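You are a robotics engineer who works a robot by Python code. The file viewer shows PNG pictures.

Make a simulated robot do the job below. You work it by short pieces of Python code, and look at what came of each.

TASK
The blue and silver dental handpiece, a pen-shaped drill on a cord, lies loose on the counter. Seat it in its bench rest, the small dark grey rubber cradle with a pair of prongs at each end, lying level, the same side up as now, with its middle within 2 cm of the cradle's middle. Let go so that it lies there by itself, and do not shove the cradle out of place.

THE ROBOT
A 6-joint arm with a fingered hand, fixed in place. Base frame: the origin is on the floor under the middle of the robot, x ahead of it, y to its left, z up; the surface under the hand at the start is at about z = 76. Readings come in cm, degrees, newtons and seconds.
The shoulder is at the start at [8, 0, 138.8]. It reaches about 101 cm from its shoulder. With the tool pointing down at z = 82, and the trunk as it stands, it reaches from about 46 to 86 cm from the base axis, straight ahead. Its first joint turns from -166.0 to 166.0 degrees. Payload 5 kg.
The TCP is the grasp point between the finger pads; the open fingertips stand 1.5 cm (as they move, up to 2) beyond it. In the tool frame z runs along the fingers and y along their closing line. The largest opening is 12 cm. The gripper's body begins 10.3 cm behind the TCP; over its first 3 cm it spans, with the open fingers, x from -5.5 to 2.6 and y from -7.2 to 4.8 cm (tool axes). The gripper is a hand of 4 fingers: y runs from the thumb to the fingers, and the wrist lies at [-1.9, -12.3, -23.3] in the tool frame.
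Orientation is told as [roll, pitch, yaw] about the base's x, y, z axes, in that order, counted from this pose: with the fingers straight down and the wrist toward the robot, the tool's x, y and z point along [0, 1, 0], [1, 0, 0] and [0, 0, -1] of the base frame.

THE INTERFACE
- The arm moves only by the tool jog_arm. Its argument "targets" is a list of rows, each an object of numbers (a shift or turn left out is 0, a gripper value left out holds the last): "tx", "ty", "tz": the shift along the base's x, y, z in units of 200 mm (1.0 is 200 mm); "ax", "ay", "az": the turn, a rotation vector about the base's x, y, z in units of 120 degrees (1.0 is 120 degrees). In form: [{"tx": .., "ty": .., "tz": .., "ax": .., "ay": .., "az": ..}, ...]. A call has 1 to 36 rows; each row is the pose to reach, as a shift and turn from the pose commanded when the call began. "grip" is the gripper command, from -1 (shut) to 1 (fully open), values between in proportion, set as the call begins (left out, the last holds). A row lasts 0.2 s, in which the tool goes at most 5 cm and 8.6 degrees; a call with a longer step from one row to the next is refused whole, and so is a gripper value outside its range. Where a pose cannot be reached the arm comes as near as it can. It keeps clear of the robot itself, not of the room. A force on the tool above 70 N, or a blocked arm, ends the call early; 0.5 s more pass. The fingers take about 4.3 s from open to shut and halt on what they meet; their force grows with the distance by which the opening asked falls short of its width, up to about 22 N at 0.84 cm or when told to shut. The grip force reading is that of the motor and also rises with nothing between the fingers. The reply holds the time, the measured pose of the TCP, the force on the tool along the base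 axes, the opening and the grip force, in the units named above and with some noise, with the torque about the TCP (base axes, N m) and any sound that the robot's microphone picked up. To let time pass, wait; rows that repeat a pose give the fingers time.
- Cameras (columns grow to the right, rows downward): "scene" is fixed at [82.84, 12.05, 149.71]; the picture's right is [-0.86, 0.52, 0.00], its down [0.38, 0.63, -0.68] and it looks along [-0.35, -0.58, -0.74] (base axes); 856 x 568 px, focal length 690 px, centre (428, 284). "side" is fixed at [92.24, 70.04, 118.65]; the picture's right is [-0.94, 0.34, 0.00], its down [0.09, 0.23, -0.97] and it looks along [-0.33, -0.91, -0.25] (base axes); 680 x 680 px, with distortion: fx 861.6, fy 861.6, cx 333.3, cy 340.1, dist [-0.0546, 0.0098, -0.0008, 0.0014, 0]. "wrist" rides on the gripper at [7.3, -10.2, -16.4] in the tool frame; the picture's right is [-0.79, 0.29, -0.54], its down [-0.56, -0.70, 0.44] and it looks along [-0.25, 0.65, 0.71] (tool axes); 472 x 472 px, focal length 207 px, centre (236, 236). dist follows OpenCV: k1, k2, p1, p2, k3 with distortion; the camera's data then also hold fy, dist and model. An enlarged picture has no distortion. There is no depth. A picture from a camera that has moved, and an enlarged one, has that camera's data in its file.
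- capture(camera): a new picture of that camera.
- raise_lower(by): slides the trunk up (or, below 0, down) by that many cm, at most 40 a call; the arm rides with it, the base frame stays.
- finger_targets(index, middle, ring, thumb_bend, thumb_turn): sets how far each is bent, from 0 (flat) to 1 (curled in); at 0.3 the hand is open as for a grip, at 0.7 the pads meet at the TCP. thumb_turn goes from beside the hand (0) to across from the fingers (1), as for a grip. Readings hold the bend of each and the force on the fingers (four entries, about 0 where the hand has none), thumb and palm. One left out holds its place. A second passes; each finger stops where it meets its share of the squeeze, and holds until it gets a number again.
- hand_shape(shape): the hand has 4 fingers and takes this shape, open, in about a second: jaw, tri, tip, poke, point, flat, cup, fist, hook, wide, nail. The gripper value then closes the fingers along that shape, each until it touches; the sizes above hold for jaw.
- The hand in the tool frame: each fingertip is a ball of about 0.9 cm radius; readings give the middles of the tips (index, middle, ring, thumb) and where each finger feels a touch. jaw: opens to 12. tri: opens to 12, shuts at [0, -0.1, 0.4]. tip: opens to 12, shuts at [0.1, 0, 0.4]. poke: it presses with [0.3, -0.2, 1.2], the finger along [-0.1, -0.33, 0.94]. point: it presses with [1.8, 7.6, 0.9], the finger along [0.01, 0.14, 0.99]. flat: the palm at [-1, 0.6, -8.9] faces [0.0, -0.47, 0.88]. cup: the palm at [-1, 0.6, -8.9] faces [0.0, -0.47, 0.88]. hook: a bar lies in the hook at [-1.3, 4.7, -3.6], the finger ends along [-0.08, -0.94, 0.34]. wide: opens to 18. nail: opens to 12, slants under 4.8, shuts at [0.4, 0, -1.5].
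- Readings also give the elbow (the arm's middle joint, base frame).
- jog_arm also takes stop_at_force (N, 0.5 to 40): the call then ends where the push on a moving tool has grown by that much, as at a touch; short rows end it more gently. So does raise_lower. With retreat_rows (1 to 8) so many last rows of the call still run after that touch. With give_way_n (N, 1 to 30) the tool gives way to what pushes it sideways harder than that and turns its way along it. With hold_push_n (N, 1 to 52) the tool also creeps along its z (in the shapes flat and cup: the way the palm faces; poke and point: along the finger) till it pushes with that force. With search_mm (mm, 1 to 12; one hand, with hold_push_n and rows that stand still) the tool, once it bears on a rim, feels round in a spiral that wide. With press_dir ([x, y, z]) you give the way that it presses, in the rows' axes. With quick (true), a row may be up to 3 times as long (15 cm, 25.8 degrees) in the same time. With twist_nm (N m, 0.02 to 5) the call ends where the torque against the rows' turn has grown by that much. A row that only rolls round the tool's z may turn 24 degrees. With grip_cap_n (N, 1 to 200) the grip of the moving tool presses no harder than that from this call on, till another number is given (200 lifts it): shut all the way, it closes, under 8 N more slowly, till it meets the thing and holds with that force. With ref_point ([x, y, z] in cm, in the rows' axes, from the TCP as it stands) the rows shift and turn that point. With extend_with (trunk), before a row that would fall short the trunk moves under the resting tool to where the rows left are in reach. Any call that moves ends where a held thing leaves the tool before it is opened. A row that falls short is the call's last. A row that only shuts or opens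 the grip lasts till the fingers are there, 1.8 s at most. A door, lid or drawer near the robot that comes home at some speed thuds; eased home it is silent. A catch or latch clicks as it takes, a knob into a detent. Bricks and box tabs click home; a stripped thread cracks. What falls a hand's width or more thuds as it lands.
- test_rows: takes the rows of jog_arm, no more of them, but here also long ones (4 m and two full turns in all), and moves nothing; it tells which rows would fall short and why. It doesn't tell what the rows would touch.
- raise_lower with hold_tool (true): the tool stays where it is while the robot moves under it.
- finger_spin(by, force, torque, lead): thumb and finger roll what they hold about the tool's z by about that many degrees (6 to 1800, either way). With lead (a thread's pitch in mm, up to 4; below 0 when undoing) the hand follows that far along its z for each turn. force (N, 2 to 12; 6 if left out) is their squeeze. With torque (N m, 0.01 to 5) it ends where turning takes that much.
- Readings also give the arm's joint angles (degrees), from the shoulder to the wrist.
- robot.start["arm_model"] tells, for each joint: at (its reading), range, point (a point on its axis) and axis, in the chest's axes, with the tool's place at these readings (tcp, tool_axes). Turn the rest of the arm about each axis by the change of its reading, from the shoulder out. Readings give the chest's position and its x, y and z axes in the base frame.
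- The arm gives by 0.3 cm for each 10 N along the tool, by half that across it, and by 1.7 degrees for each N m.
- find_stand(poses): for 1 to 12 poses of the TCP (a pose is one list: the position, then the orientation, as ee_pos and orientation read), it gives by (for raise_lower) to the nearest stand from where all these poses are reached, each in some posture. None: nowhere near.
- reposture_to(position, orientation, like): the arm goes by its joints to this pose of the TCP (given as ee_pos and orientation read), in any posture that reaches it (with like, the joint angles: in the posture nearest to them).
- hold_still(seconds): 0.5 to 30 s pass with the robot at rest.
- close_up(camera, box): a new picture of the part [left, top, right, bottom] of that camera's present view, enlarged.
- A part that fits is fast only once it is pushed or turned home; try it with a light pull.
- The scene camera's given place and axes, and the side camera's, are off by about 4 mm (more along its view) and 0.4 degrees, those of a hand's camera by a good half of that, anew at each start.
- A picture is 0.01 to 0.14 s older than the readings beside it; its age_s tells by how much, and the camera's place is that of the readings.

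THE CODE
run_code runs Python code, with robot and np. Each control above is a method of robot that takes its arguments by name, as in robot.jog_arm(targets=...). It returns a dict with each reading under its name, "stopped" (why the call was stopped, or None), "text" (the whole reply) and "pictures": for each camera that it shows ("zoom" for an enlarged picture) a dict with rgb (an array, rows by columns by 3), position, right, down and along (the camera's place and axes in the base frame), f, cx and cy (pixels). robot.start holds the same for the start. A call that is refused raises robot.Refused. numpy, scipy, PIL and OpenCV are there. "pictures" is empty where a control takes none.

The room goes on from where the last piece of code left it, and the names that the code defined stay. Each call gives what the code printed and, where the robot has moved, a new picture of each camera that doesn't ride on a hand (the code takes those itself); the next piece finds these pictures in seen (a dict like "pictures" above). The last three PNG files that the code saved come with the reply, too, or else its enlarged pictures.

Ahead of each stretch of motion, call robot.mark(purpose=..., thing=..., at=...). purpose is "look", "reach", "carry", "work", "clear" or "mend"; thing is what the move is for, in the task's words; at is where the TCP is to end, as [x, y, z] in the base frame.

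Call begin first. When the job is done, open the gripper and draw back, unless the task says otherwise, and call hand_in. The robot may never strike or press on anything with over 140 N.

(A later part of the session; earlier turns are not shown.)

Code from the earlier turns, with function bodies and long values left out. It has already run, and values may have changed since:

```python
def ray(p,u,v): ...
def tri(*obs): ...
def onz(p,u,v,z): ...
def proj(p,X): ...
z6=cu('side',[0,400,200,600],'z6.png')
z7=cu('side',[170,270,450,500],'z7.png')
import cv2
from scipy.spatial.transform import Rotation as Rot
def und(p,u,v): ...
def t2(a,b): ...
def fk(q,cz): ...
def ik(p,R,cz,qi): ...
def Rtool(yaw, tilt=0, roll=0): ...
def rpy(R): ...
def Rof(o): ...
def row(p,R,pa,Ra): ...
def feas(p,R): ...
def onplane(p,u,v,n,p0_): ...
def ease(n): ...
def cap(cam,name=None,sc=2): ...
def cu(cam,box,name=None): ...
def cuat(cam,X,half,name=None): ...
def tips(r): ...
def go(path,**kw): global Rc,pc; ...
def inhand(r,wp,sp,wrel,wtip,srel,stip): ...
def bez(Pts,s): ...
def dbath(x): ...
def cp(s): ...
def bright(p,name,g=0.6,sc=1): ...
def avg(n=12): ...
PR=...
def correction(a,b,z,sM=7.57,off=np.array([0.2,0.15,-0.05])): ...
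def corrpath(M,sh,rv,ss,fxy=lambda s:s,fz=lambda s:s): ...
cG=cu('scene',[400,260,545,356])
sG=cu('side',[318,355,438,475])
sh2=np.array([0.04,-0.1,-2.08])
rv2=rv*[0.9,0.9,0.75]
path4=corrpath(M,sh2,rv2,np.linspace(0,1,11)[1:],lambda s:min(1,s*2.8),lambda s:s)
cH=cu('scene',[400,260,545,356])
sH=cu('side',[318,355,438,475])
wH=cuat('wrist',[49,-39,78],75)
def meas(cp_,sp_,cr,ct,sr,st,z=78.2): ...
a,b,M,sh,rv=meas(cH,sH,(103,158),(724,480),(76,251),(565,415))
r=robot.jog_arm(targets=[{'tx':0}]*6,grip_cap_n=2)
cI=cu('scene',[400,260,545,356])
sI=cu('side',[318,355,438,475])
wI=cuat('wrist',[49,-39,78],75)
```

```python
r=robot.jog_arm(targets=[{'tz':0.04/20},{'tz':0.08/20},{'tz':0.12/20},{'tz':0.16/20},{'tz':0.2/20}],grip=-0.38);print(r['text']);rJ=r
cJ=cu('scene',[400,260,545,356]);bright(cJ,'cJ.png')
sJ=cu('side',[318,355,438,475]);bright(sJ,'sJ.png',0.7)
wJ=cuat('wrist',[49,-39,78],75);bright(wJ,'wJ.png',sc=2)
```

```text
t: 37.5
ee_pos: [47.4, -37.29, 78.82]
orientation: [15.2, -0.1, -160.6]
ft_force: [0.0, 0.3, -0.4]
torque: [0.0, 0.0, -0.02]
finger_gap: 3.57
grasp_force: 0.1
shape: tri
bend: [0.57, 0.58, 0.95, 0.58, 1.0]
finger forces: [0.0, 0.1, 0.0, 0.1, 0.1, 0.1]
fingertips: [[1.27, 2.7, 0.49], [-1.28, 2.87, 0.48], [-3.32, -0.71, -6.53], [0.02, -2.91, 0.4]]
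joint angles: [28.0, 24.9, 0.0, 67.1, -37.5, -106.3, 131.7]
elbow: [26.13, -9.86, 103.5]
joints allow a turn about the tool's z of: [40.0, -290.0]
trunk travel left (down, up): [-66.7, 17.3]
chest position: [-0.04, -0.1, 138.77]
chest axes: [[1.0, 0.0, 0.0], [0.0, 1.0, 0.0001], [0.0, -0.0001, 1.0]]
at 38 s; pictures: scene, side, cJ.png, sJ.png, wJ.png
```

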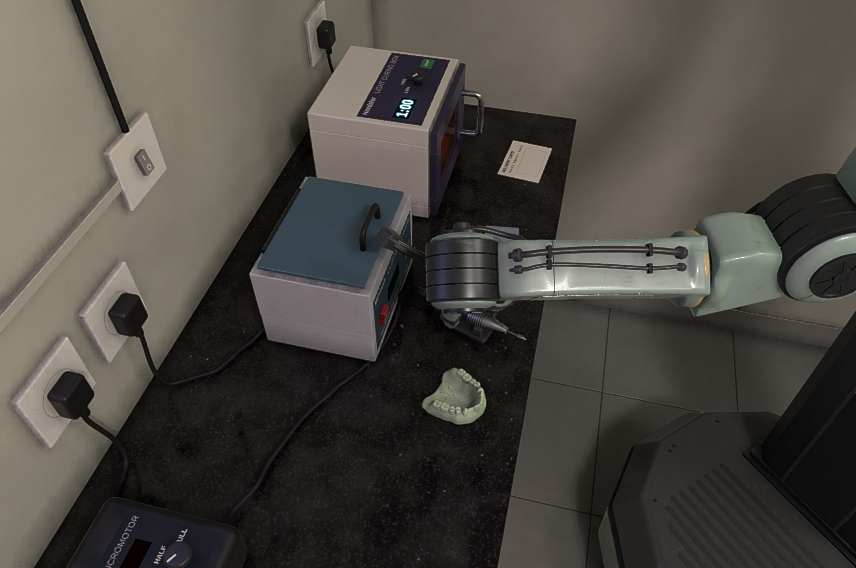

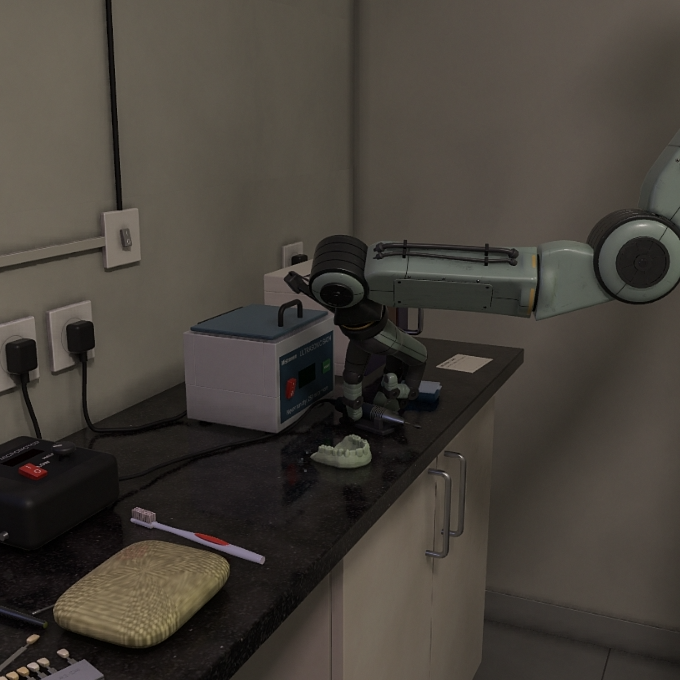

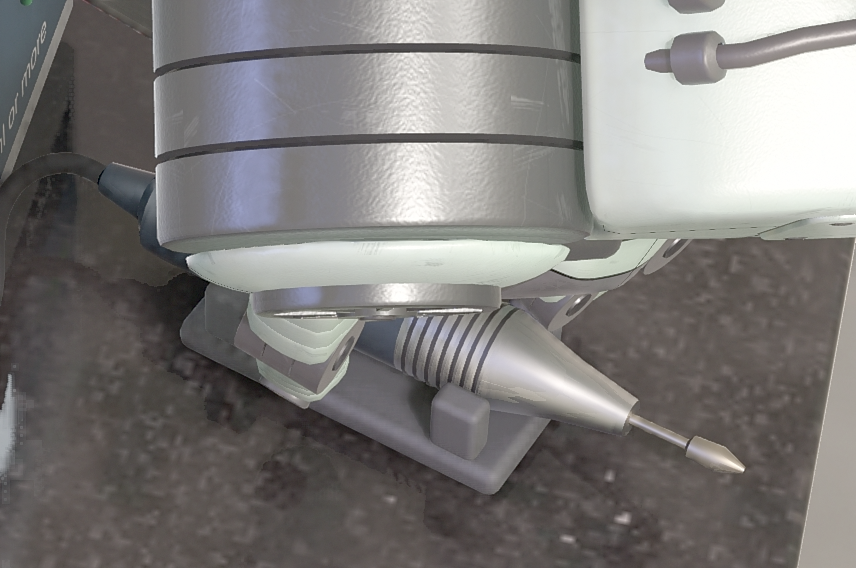

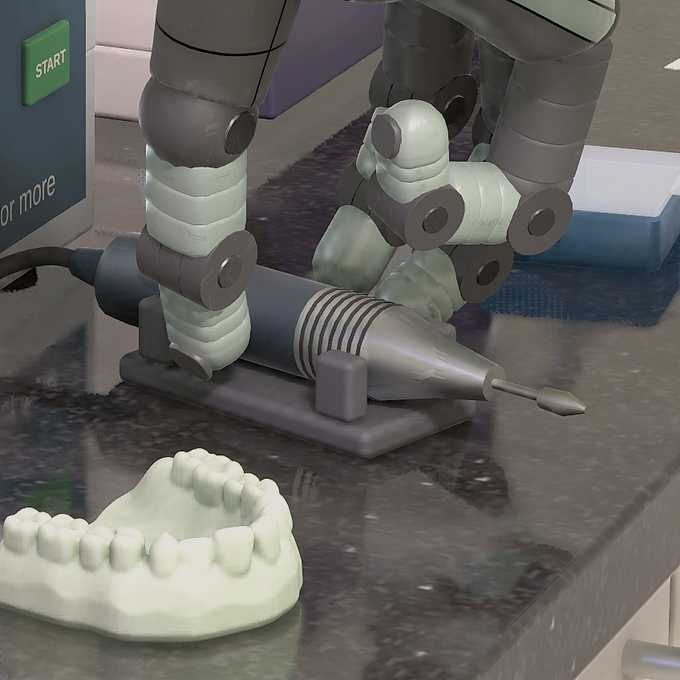

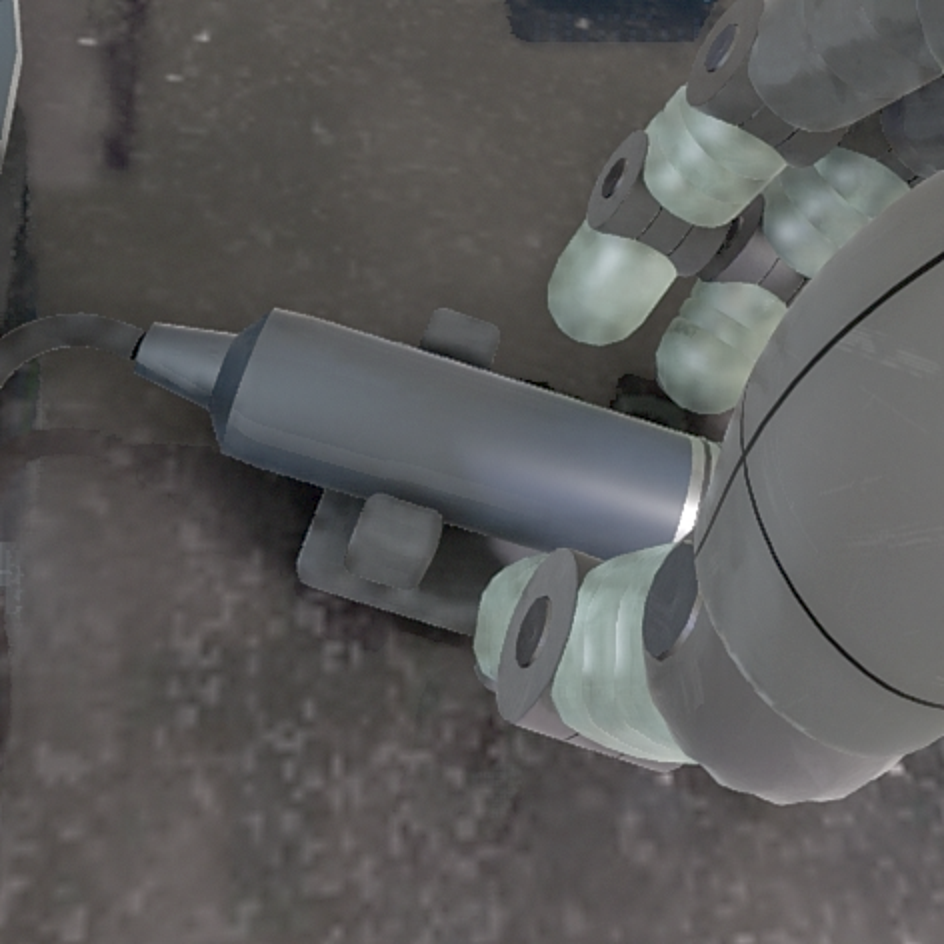

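```python
_=meas(cJ,sJ,(105,178),(745,470),(74,262),(585,410))
print('cradle corner',tri((cJ,490,494),(sJ,367,458))[0],'was',tri((cG,482,492),(sG,360,456))[0])
r=robot.hold_still(seconds=8);print(r['finger forces'],r['ft_force'])
cK=cu('scene',[400,260,545,356]);bright(cK,'cK.png')
sK=cu('side',[318,355,438,475]);bright(sK,'sK.png',0.7)
def track(p1,p2,u,v,h=25,s=30):
    g1=cv2.cvtColor(p1['rgb'],cv2.COLOR_RGB2GRAY);g2=cv2.cvtColor(p2['rgb'],cv2.COLOR_RGB2GRAY)
    m=cv2.matchTemplate(g2[v-h-s:v+h+s,u-h-s:u+h+s],g1[v-h:v+h,u-h:u+h],cv2.TM_CCOEFF_NORMED)
    _,mx,_,l=cv2.minMaxLoc(m);return l[0]-s,l[1]-s,round(mx,2)
print([track(cJ,cK,*uv) for uv in [(105,178),(730,465),(490,485),(195,335)]],[track(sJ,sK,*uv) for uv in [(74,262),(570,405),(340,370),(130,370)]])
```

```text
[ 51.06 -43.79  78.27] [ 43.41 -28.95  78.36] 0.14 0.17 L 16.7 head 117.3 pitch 0.3
M [ 47.59 -37.06  78.31] shift [-0.   -0.29 -0.11] along -0.26 across -0.13 rot [-0.27 -0.13 -2.06]
cradle corner [ 47.59 -32.48  76.4 ] was [ 47.73 -32.61  76.42]
[0.0, 0.0, 0.1, 0.1, 0.1, 0.0] [-0.5, 0.4, -0.1]
[(0, 0, 1.0), (0, 0, 1.0), (0, 0, 1.0), (0, 0, 1.0)] [(0, 0, 1.0), (0, 0, 1.0), (0, 0, 1.0), (0, 0, 1.0)]
at 46 s; pictures: scene, side, cK.png, sK.png
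```

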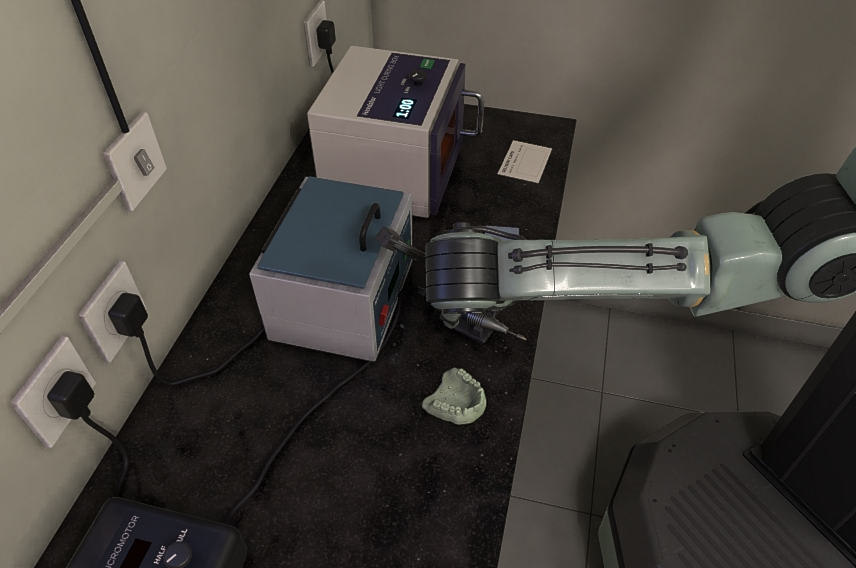

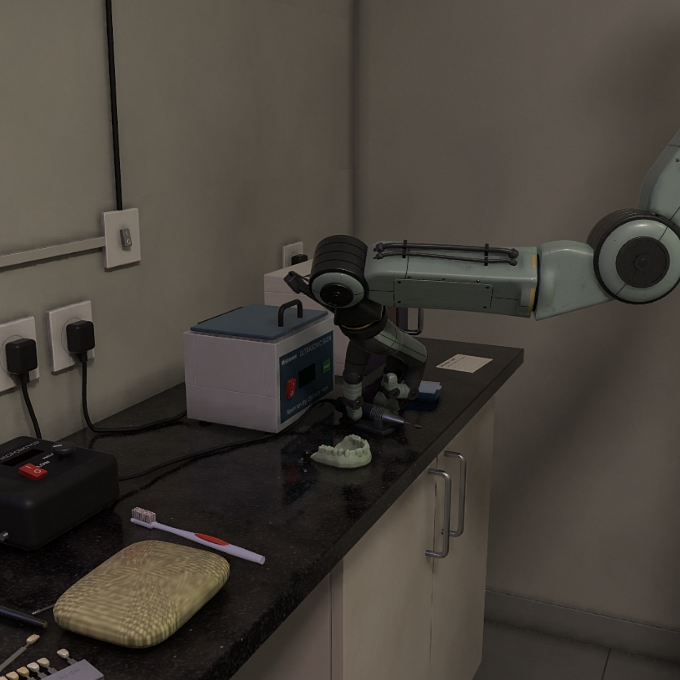

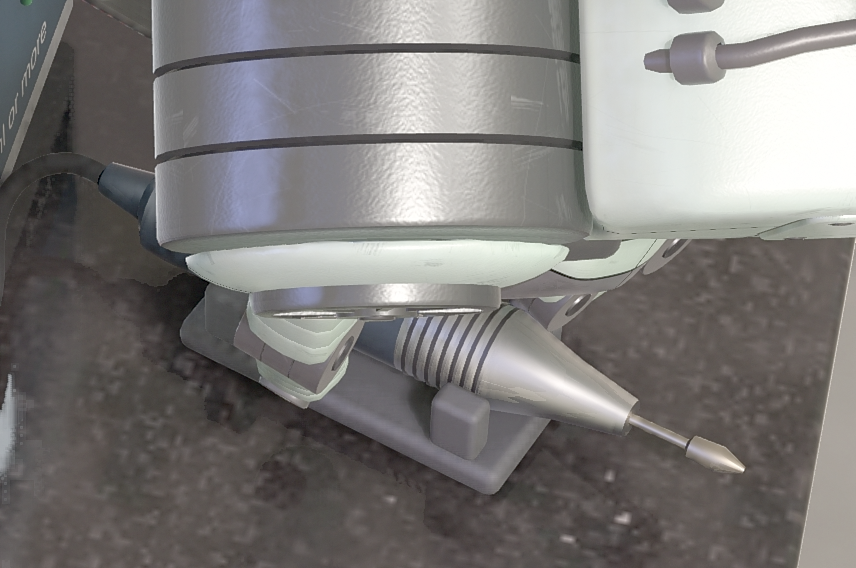

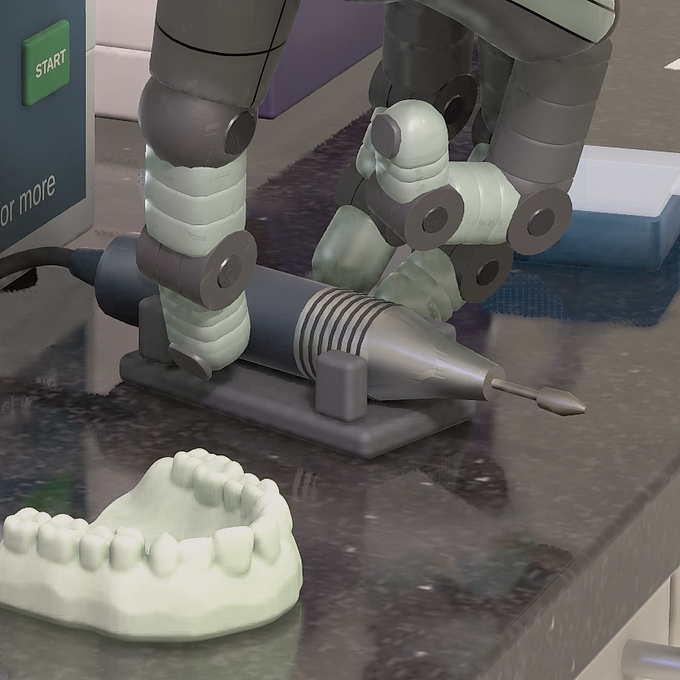

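```python
pc=np.array(rJ['ee_pos']);Rc=Rof(rJ['orientation'])
def ret(s):
    k=max(0,(s-0.17)/0.83)**1.15
    return pc+np.array([-1*k,1*k,17*s]),Rot.from_euler('z',48*k,degrees=True).as_matrix()@Rc
path5=[ret(s) for s in ease(13)]
t=robot.test_rows(targets=[row(p,R,pc,Rc) for p,R in path5])['text'];print(t)
assert 'every row is in reach' in t
robot.mark(purpose='clear',thing='dental handpiece',at=[float(x) for x in path5[-1][0]])
r=go(path5,grip=1,grip_cap_n=200);print(r['text'])
cL=cu('scene',[400,260,545,356]);bright(cL,'cL.png')
sL=cu('side',[318,355,438,475]);bright(sL,'sL.png',0.7)
print([track(cJ,cL,*uv) for uv in [(105,178),(730,465),(490,485),(195,335)]],[track(sJ,sL,*uv) for uv in [(74,262),(570,405),(340,370),(130,370)]])
z7b=cu('side',[170,270,450,500],'z7b.png');z6b=cu('side',[0,400,200,600])
print('others',[track(z7,z7b,*uv) for uv in [(294,348),(290,160),(430,500),(610,350)]],[track(z6,z6b,*uv) for uv in [(120,240),(220,170),(490,395)]])
```

```text
every row is in reach
fingertips at the last pose, as now bent (base frame): [[46.6, -39.3, 95.6], [44.5, -38.5, 95.0], [42.2, -33.7, 101.3], [47.7, -33.7, 95.4]]
t: 48.5
ee_pos: [46.43, -36.35, 95.77]
orientation: [15.2, -0.3, -112.2]
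ft_force: [0.0, -0.4, -0.3]
torque: [0.01, 0.0, -0.02]
finger_gap: 11.36
grasp_force: 0.0
shape: tri
bend: [0.3, 0.3, 0.95, 0.34, 0.97]
finger forces: [0.1, 0.0, 0.0, 0.1, 0.0, 0.1]
fingertips: [[1.23, 6.89, 0.39], [-1.1, 6.91, 0.47], [-3.32, -0.71, -6.53], [-0.03, -7.01, 0.2]]
joint angles: [31.4, 12.7, 0.0, 115.2, -35.4, -103.4, 69.8]
elbow: [19.04, -6.38, 99.85]
joints allow a turn about the tool's z of: [20.0, -160.0]
trunk travel left (down, up): [-66.7, 17.3]
chest position: [-0.04, -0.11, 138.77]
chest axes: [[1.0, 0.0, -0.0001], [0.0, 1.0, 0.0002], [0.0001, -0.0002, 1.0]]
[(0, 0, 0.87), (0, 0, 1.0), (0, 0, 1.0), (0, 0, 0.89)] [(0, 0, 0.83), (0, 0, 0.97), (0, 0, 0.98), (0, 0, 0.89)]
others [(0, 0, 0.99), (0, 0, 1.0), (0, 0, 1.0), (0, 0, 1.0)] [(0, 0, 1.0), (0, 0, 1.0), (0, 0, 1.0)]
at 50 s; pictures: scene, side, cL.png, sL.png, z7b.png
```

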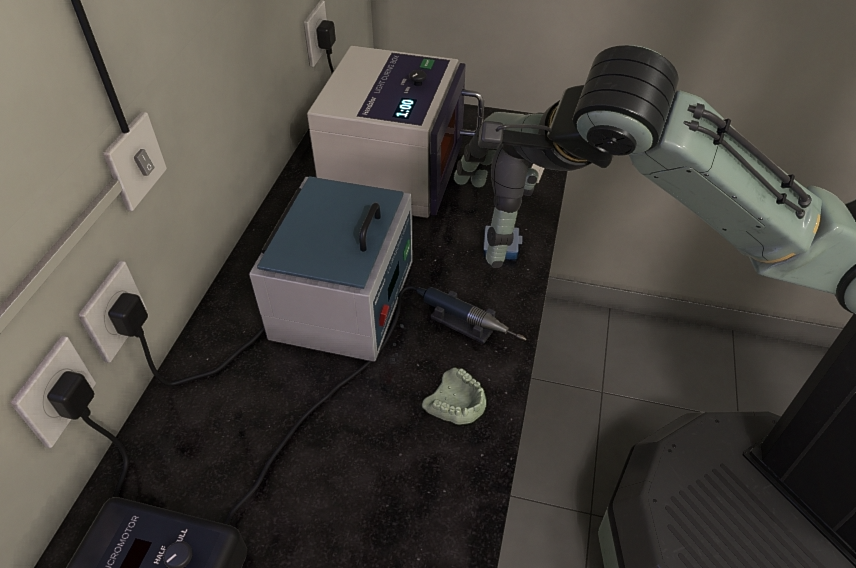

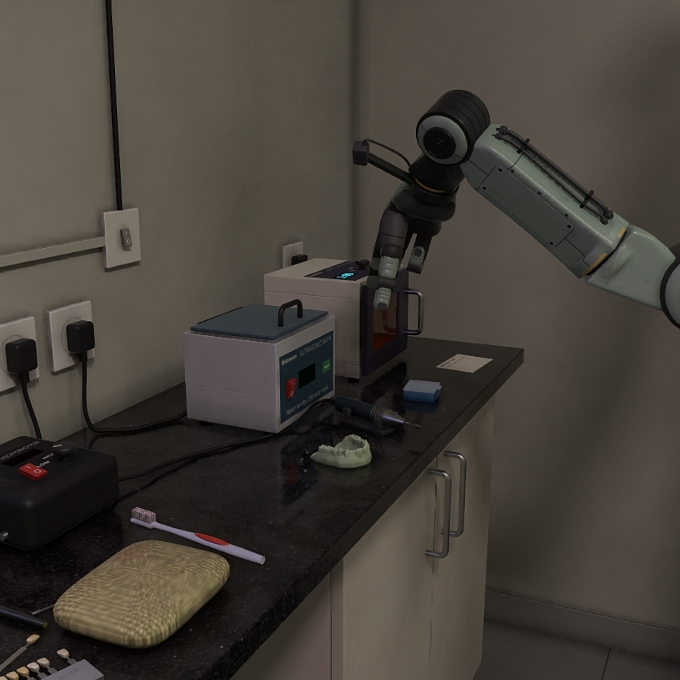

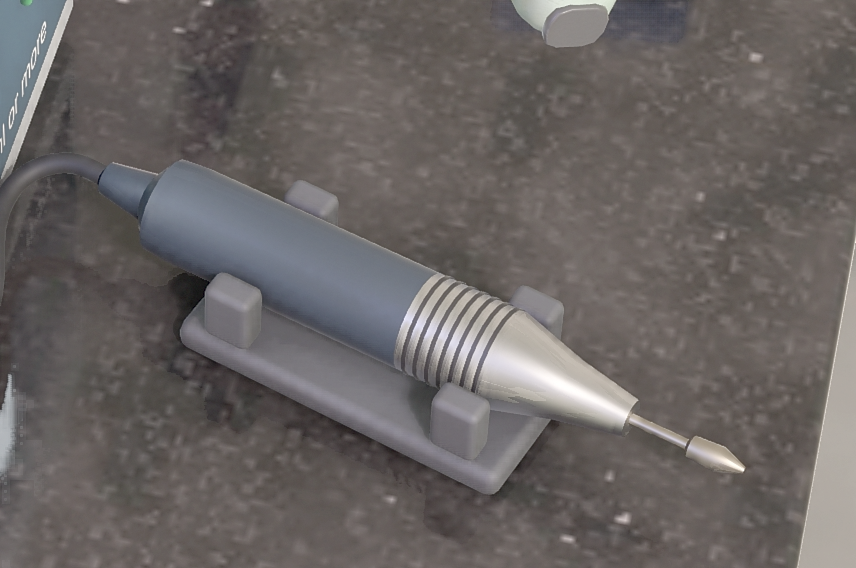

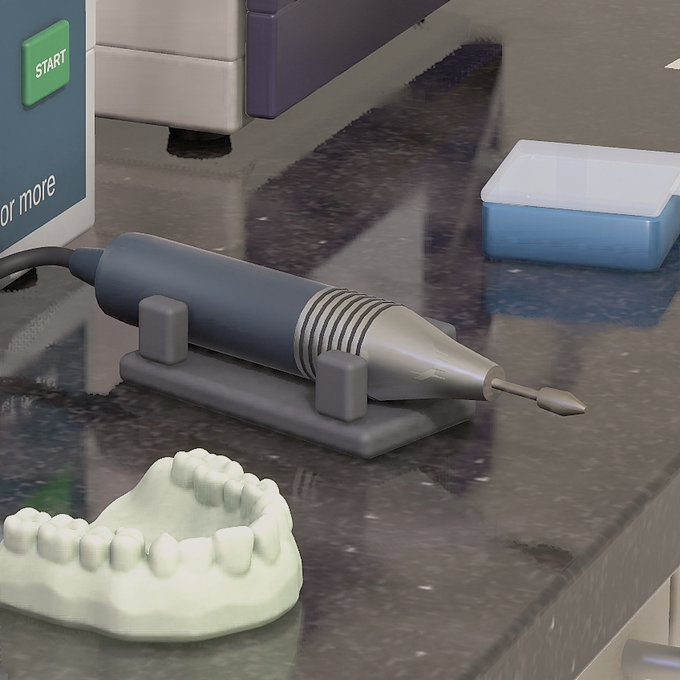

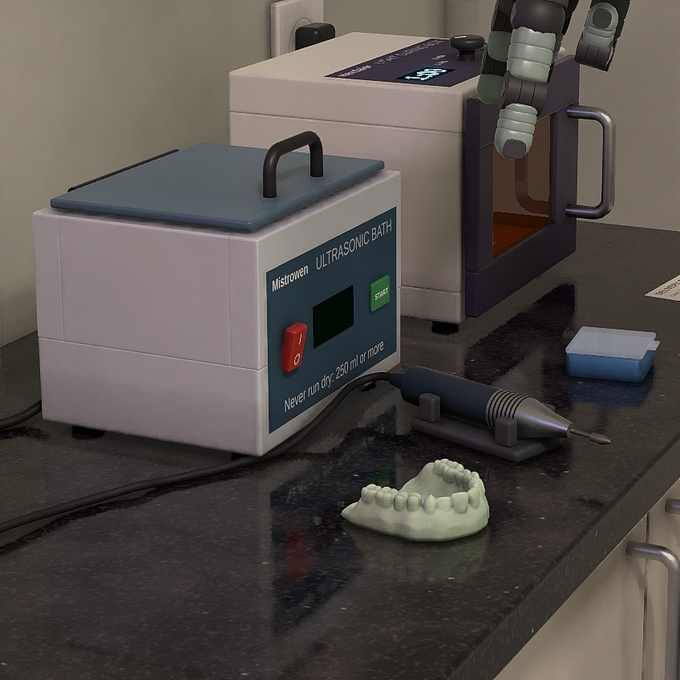

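Request:
hand_in()

```text
Handed in.
```

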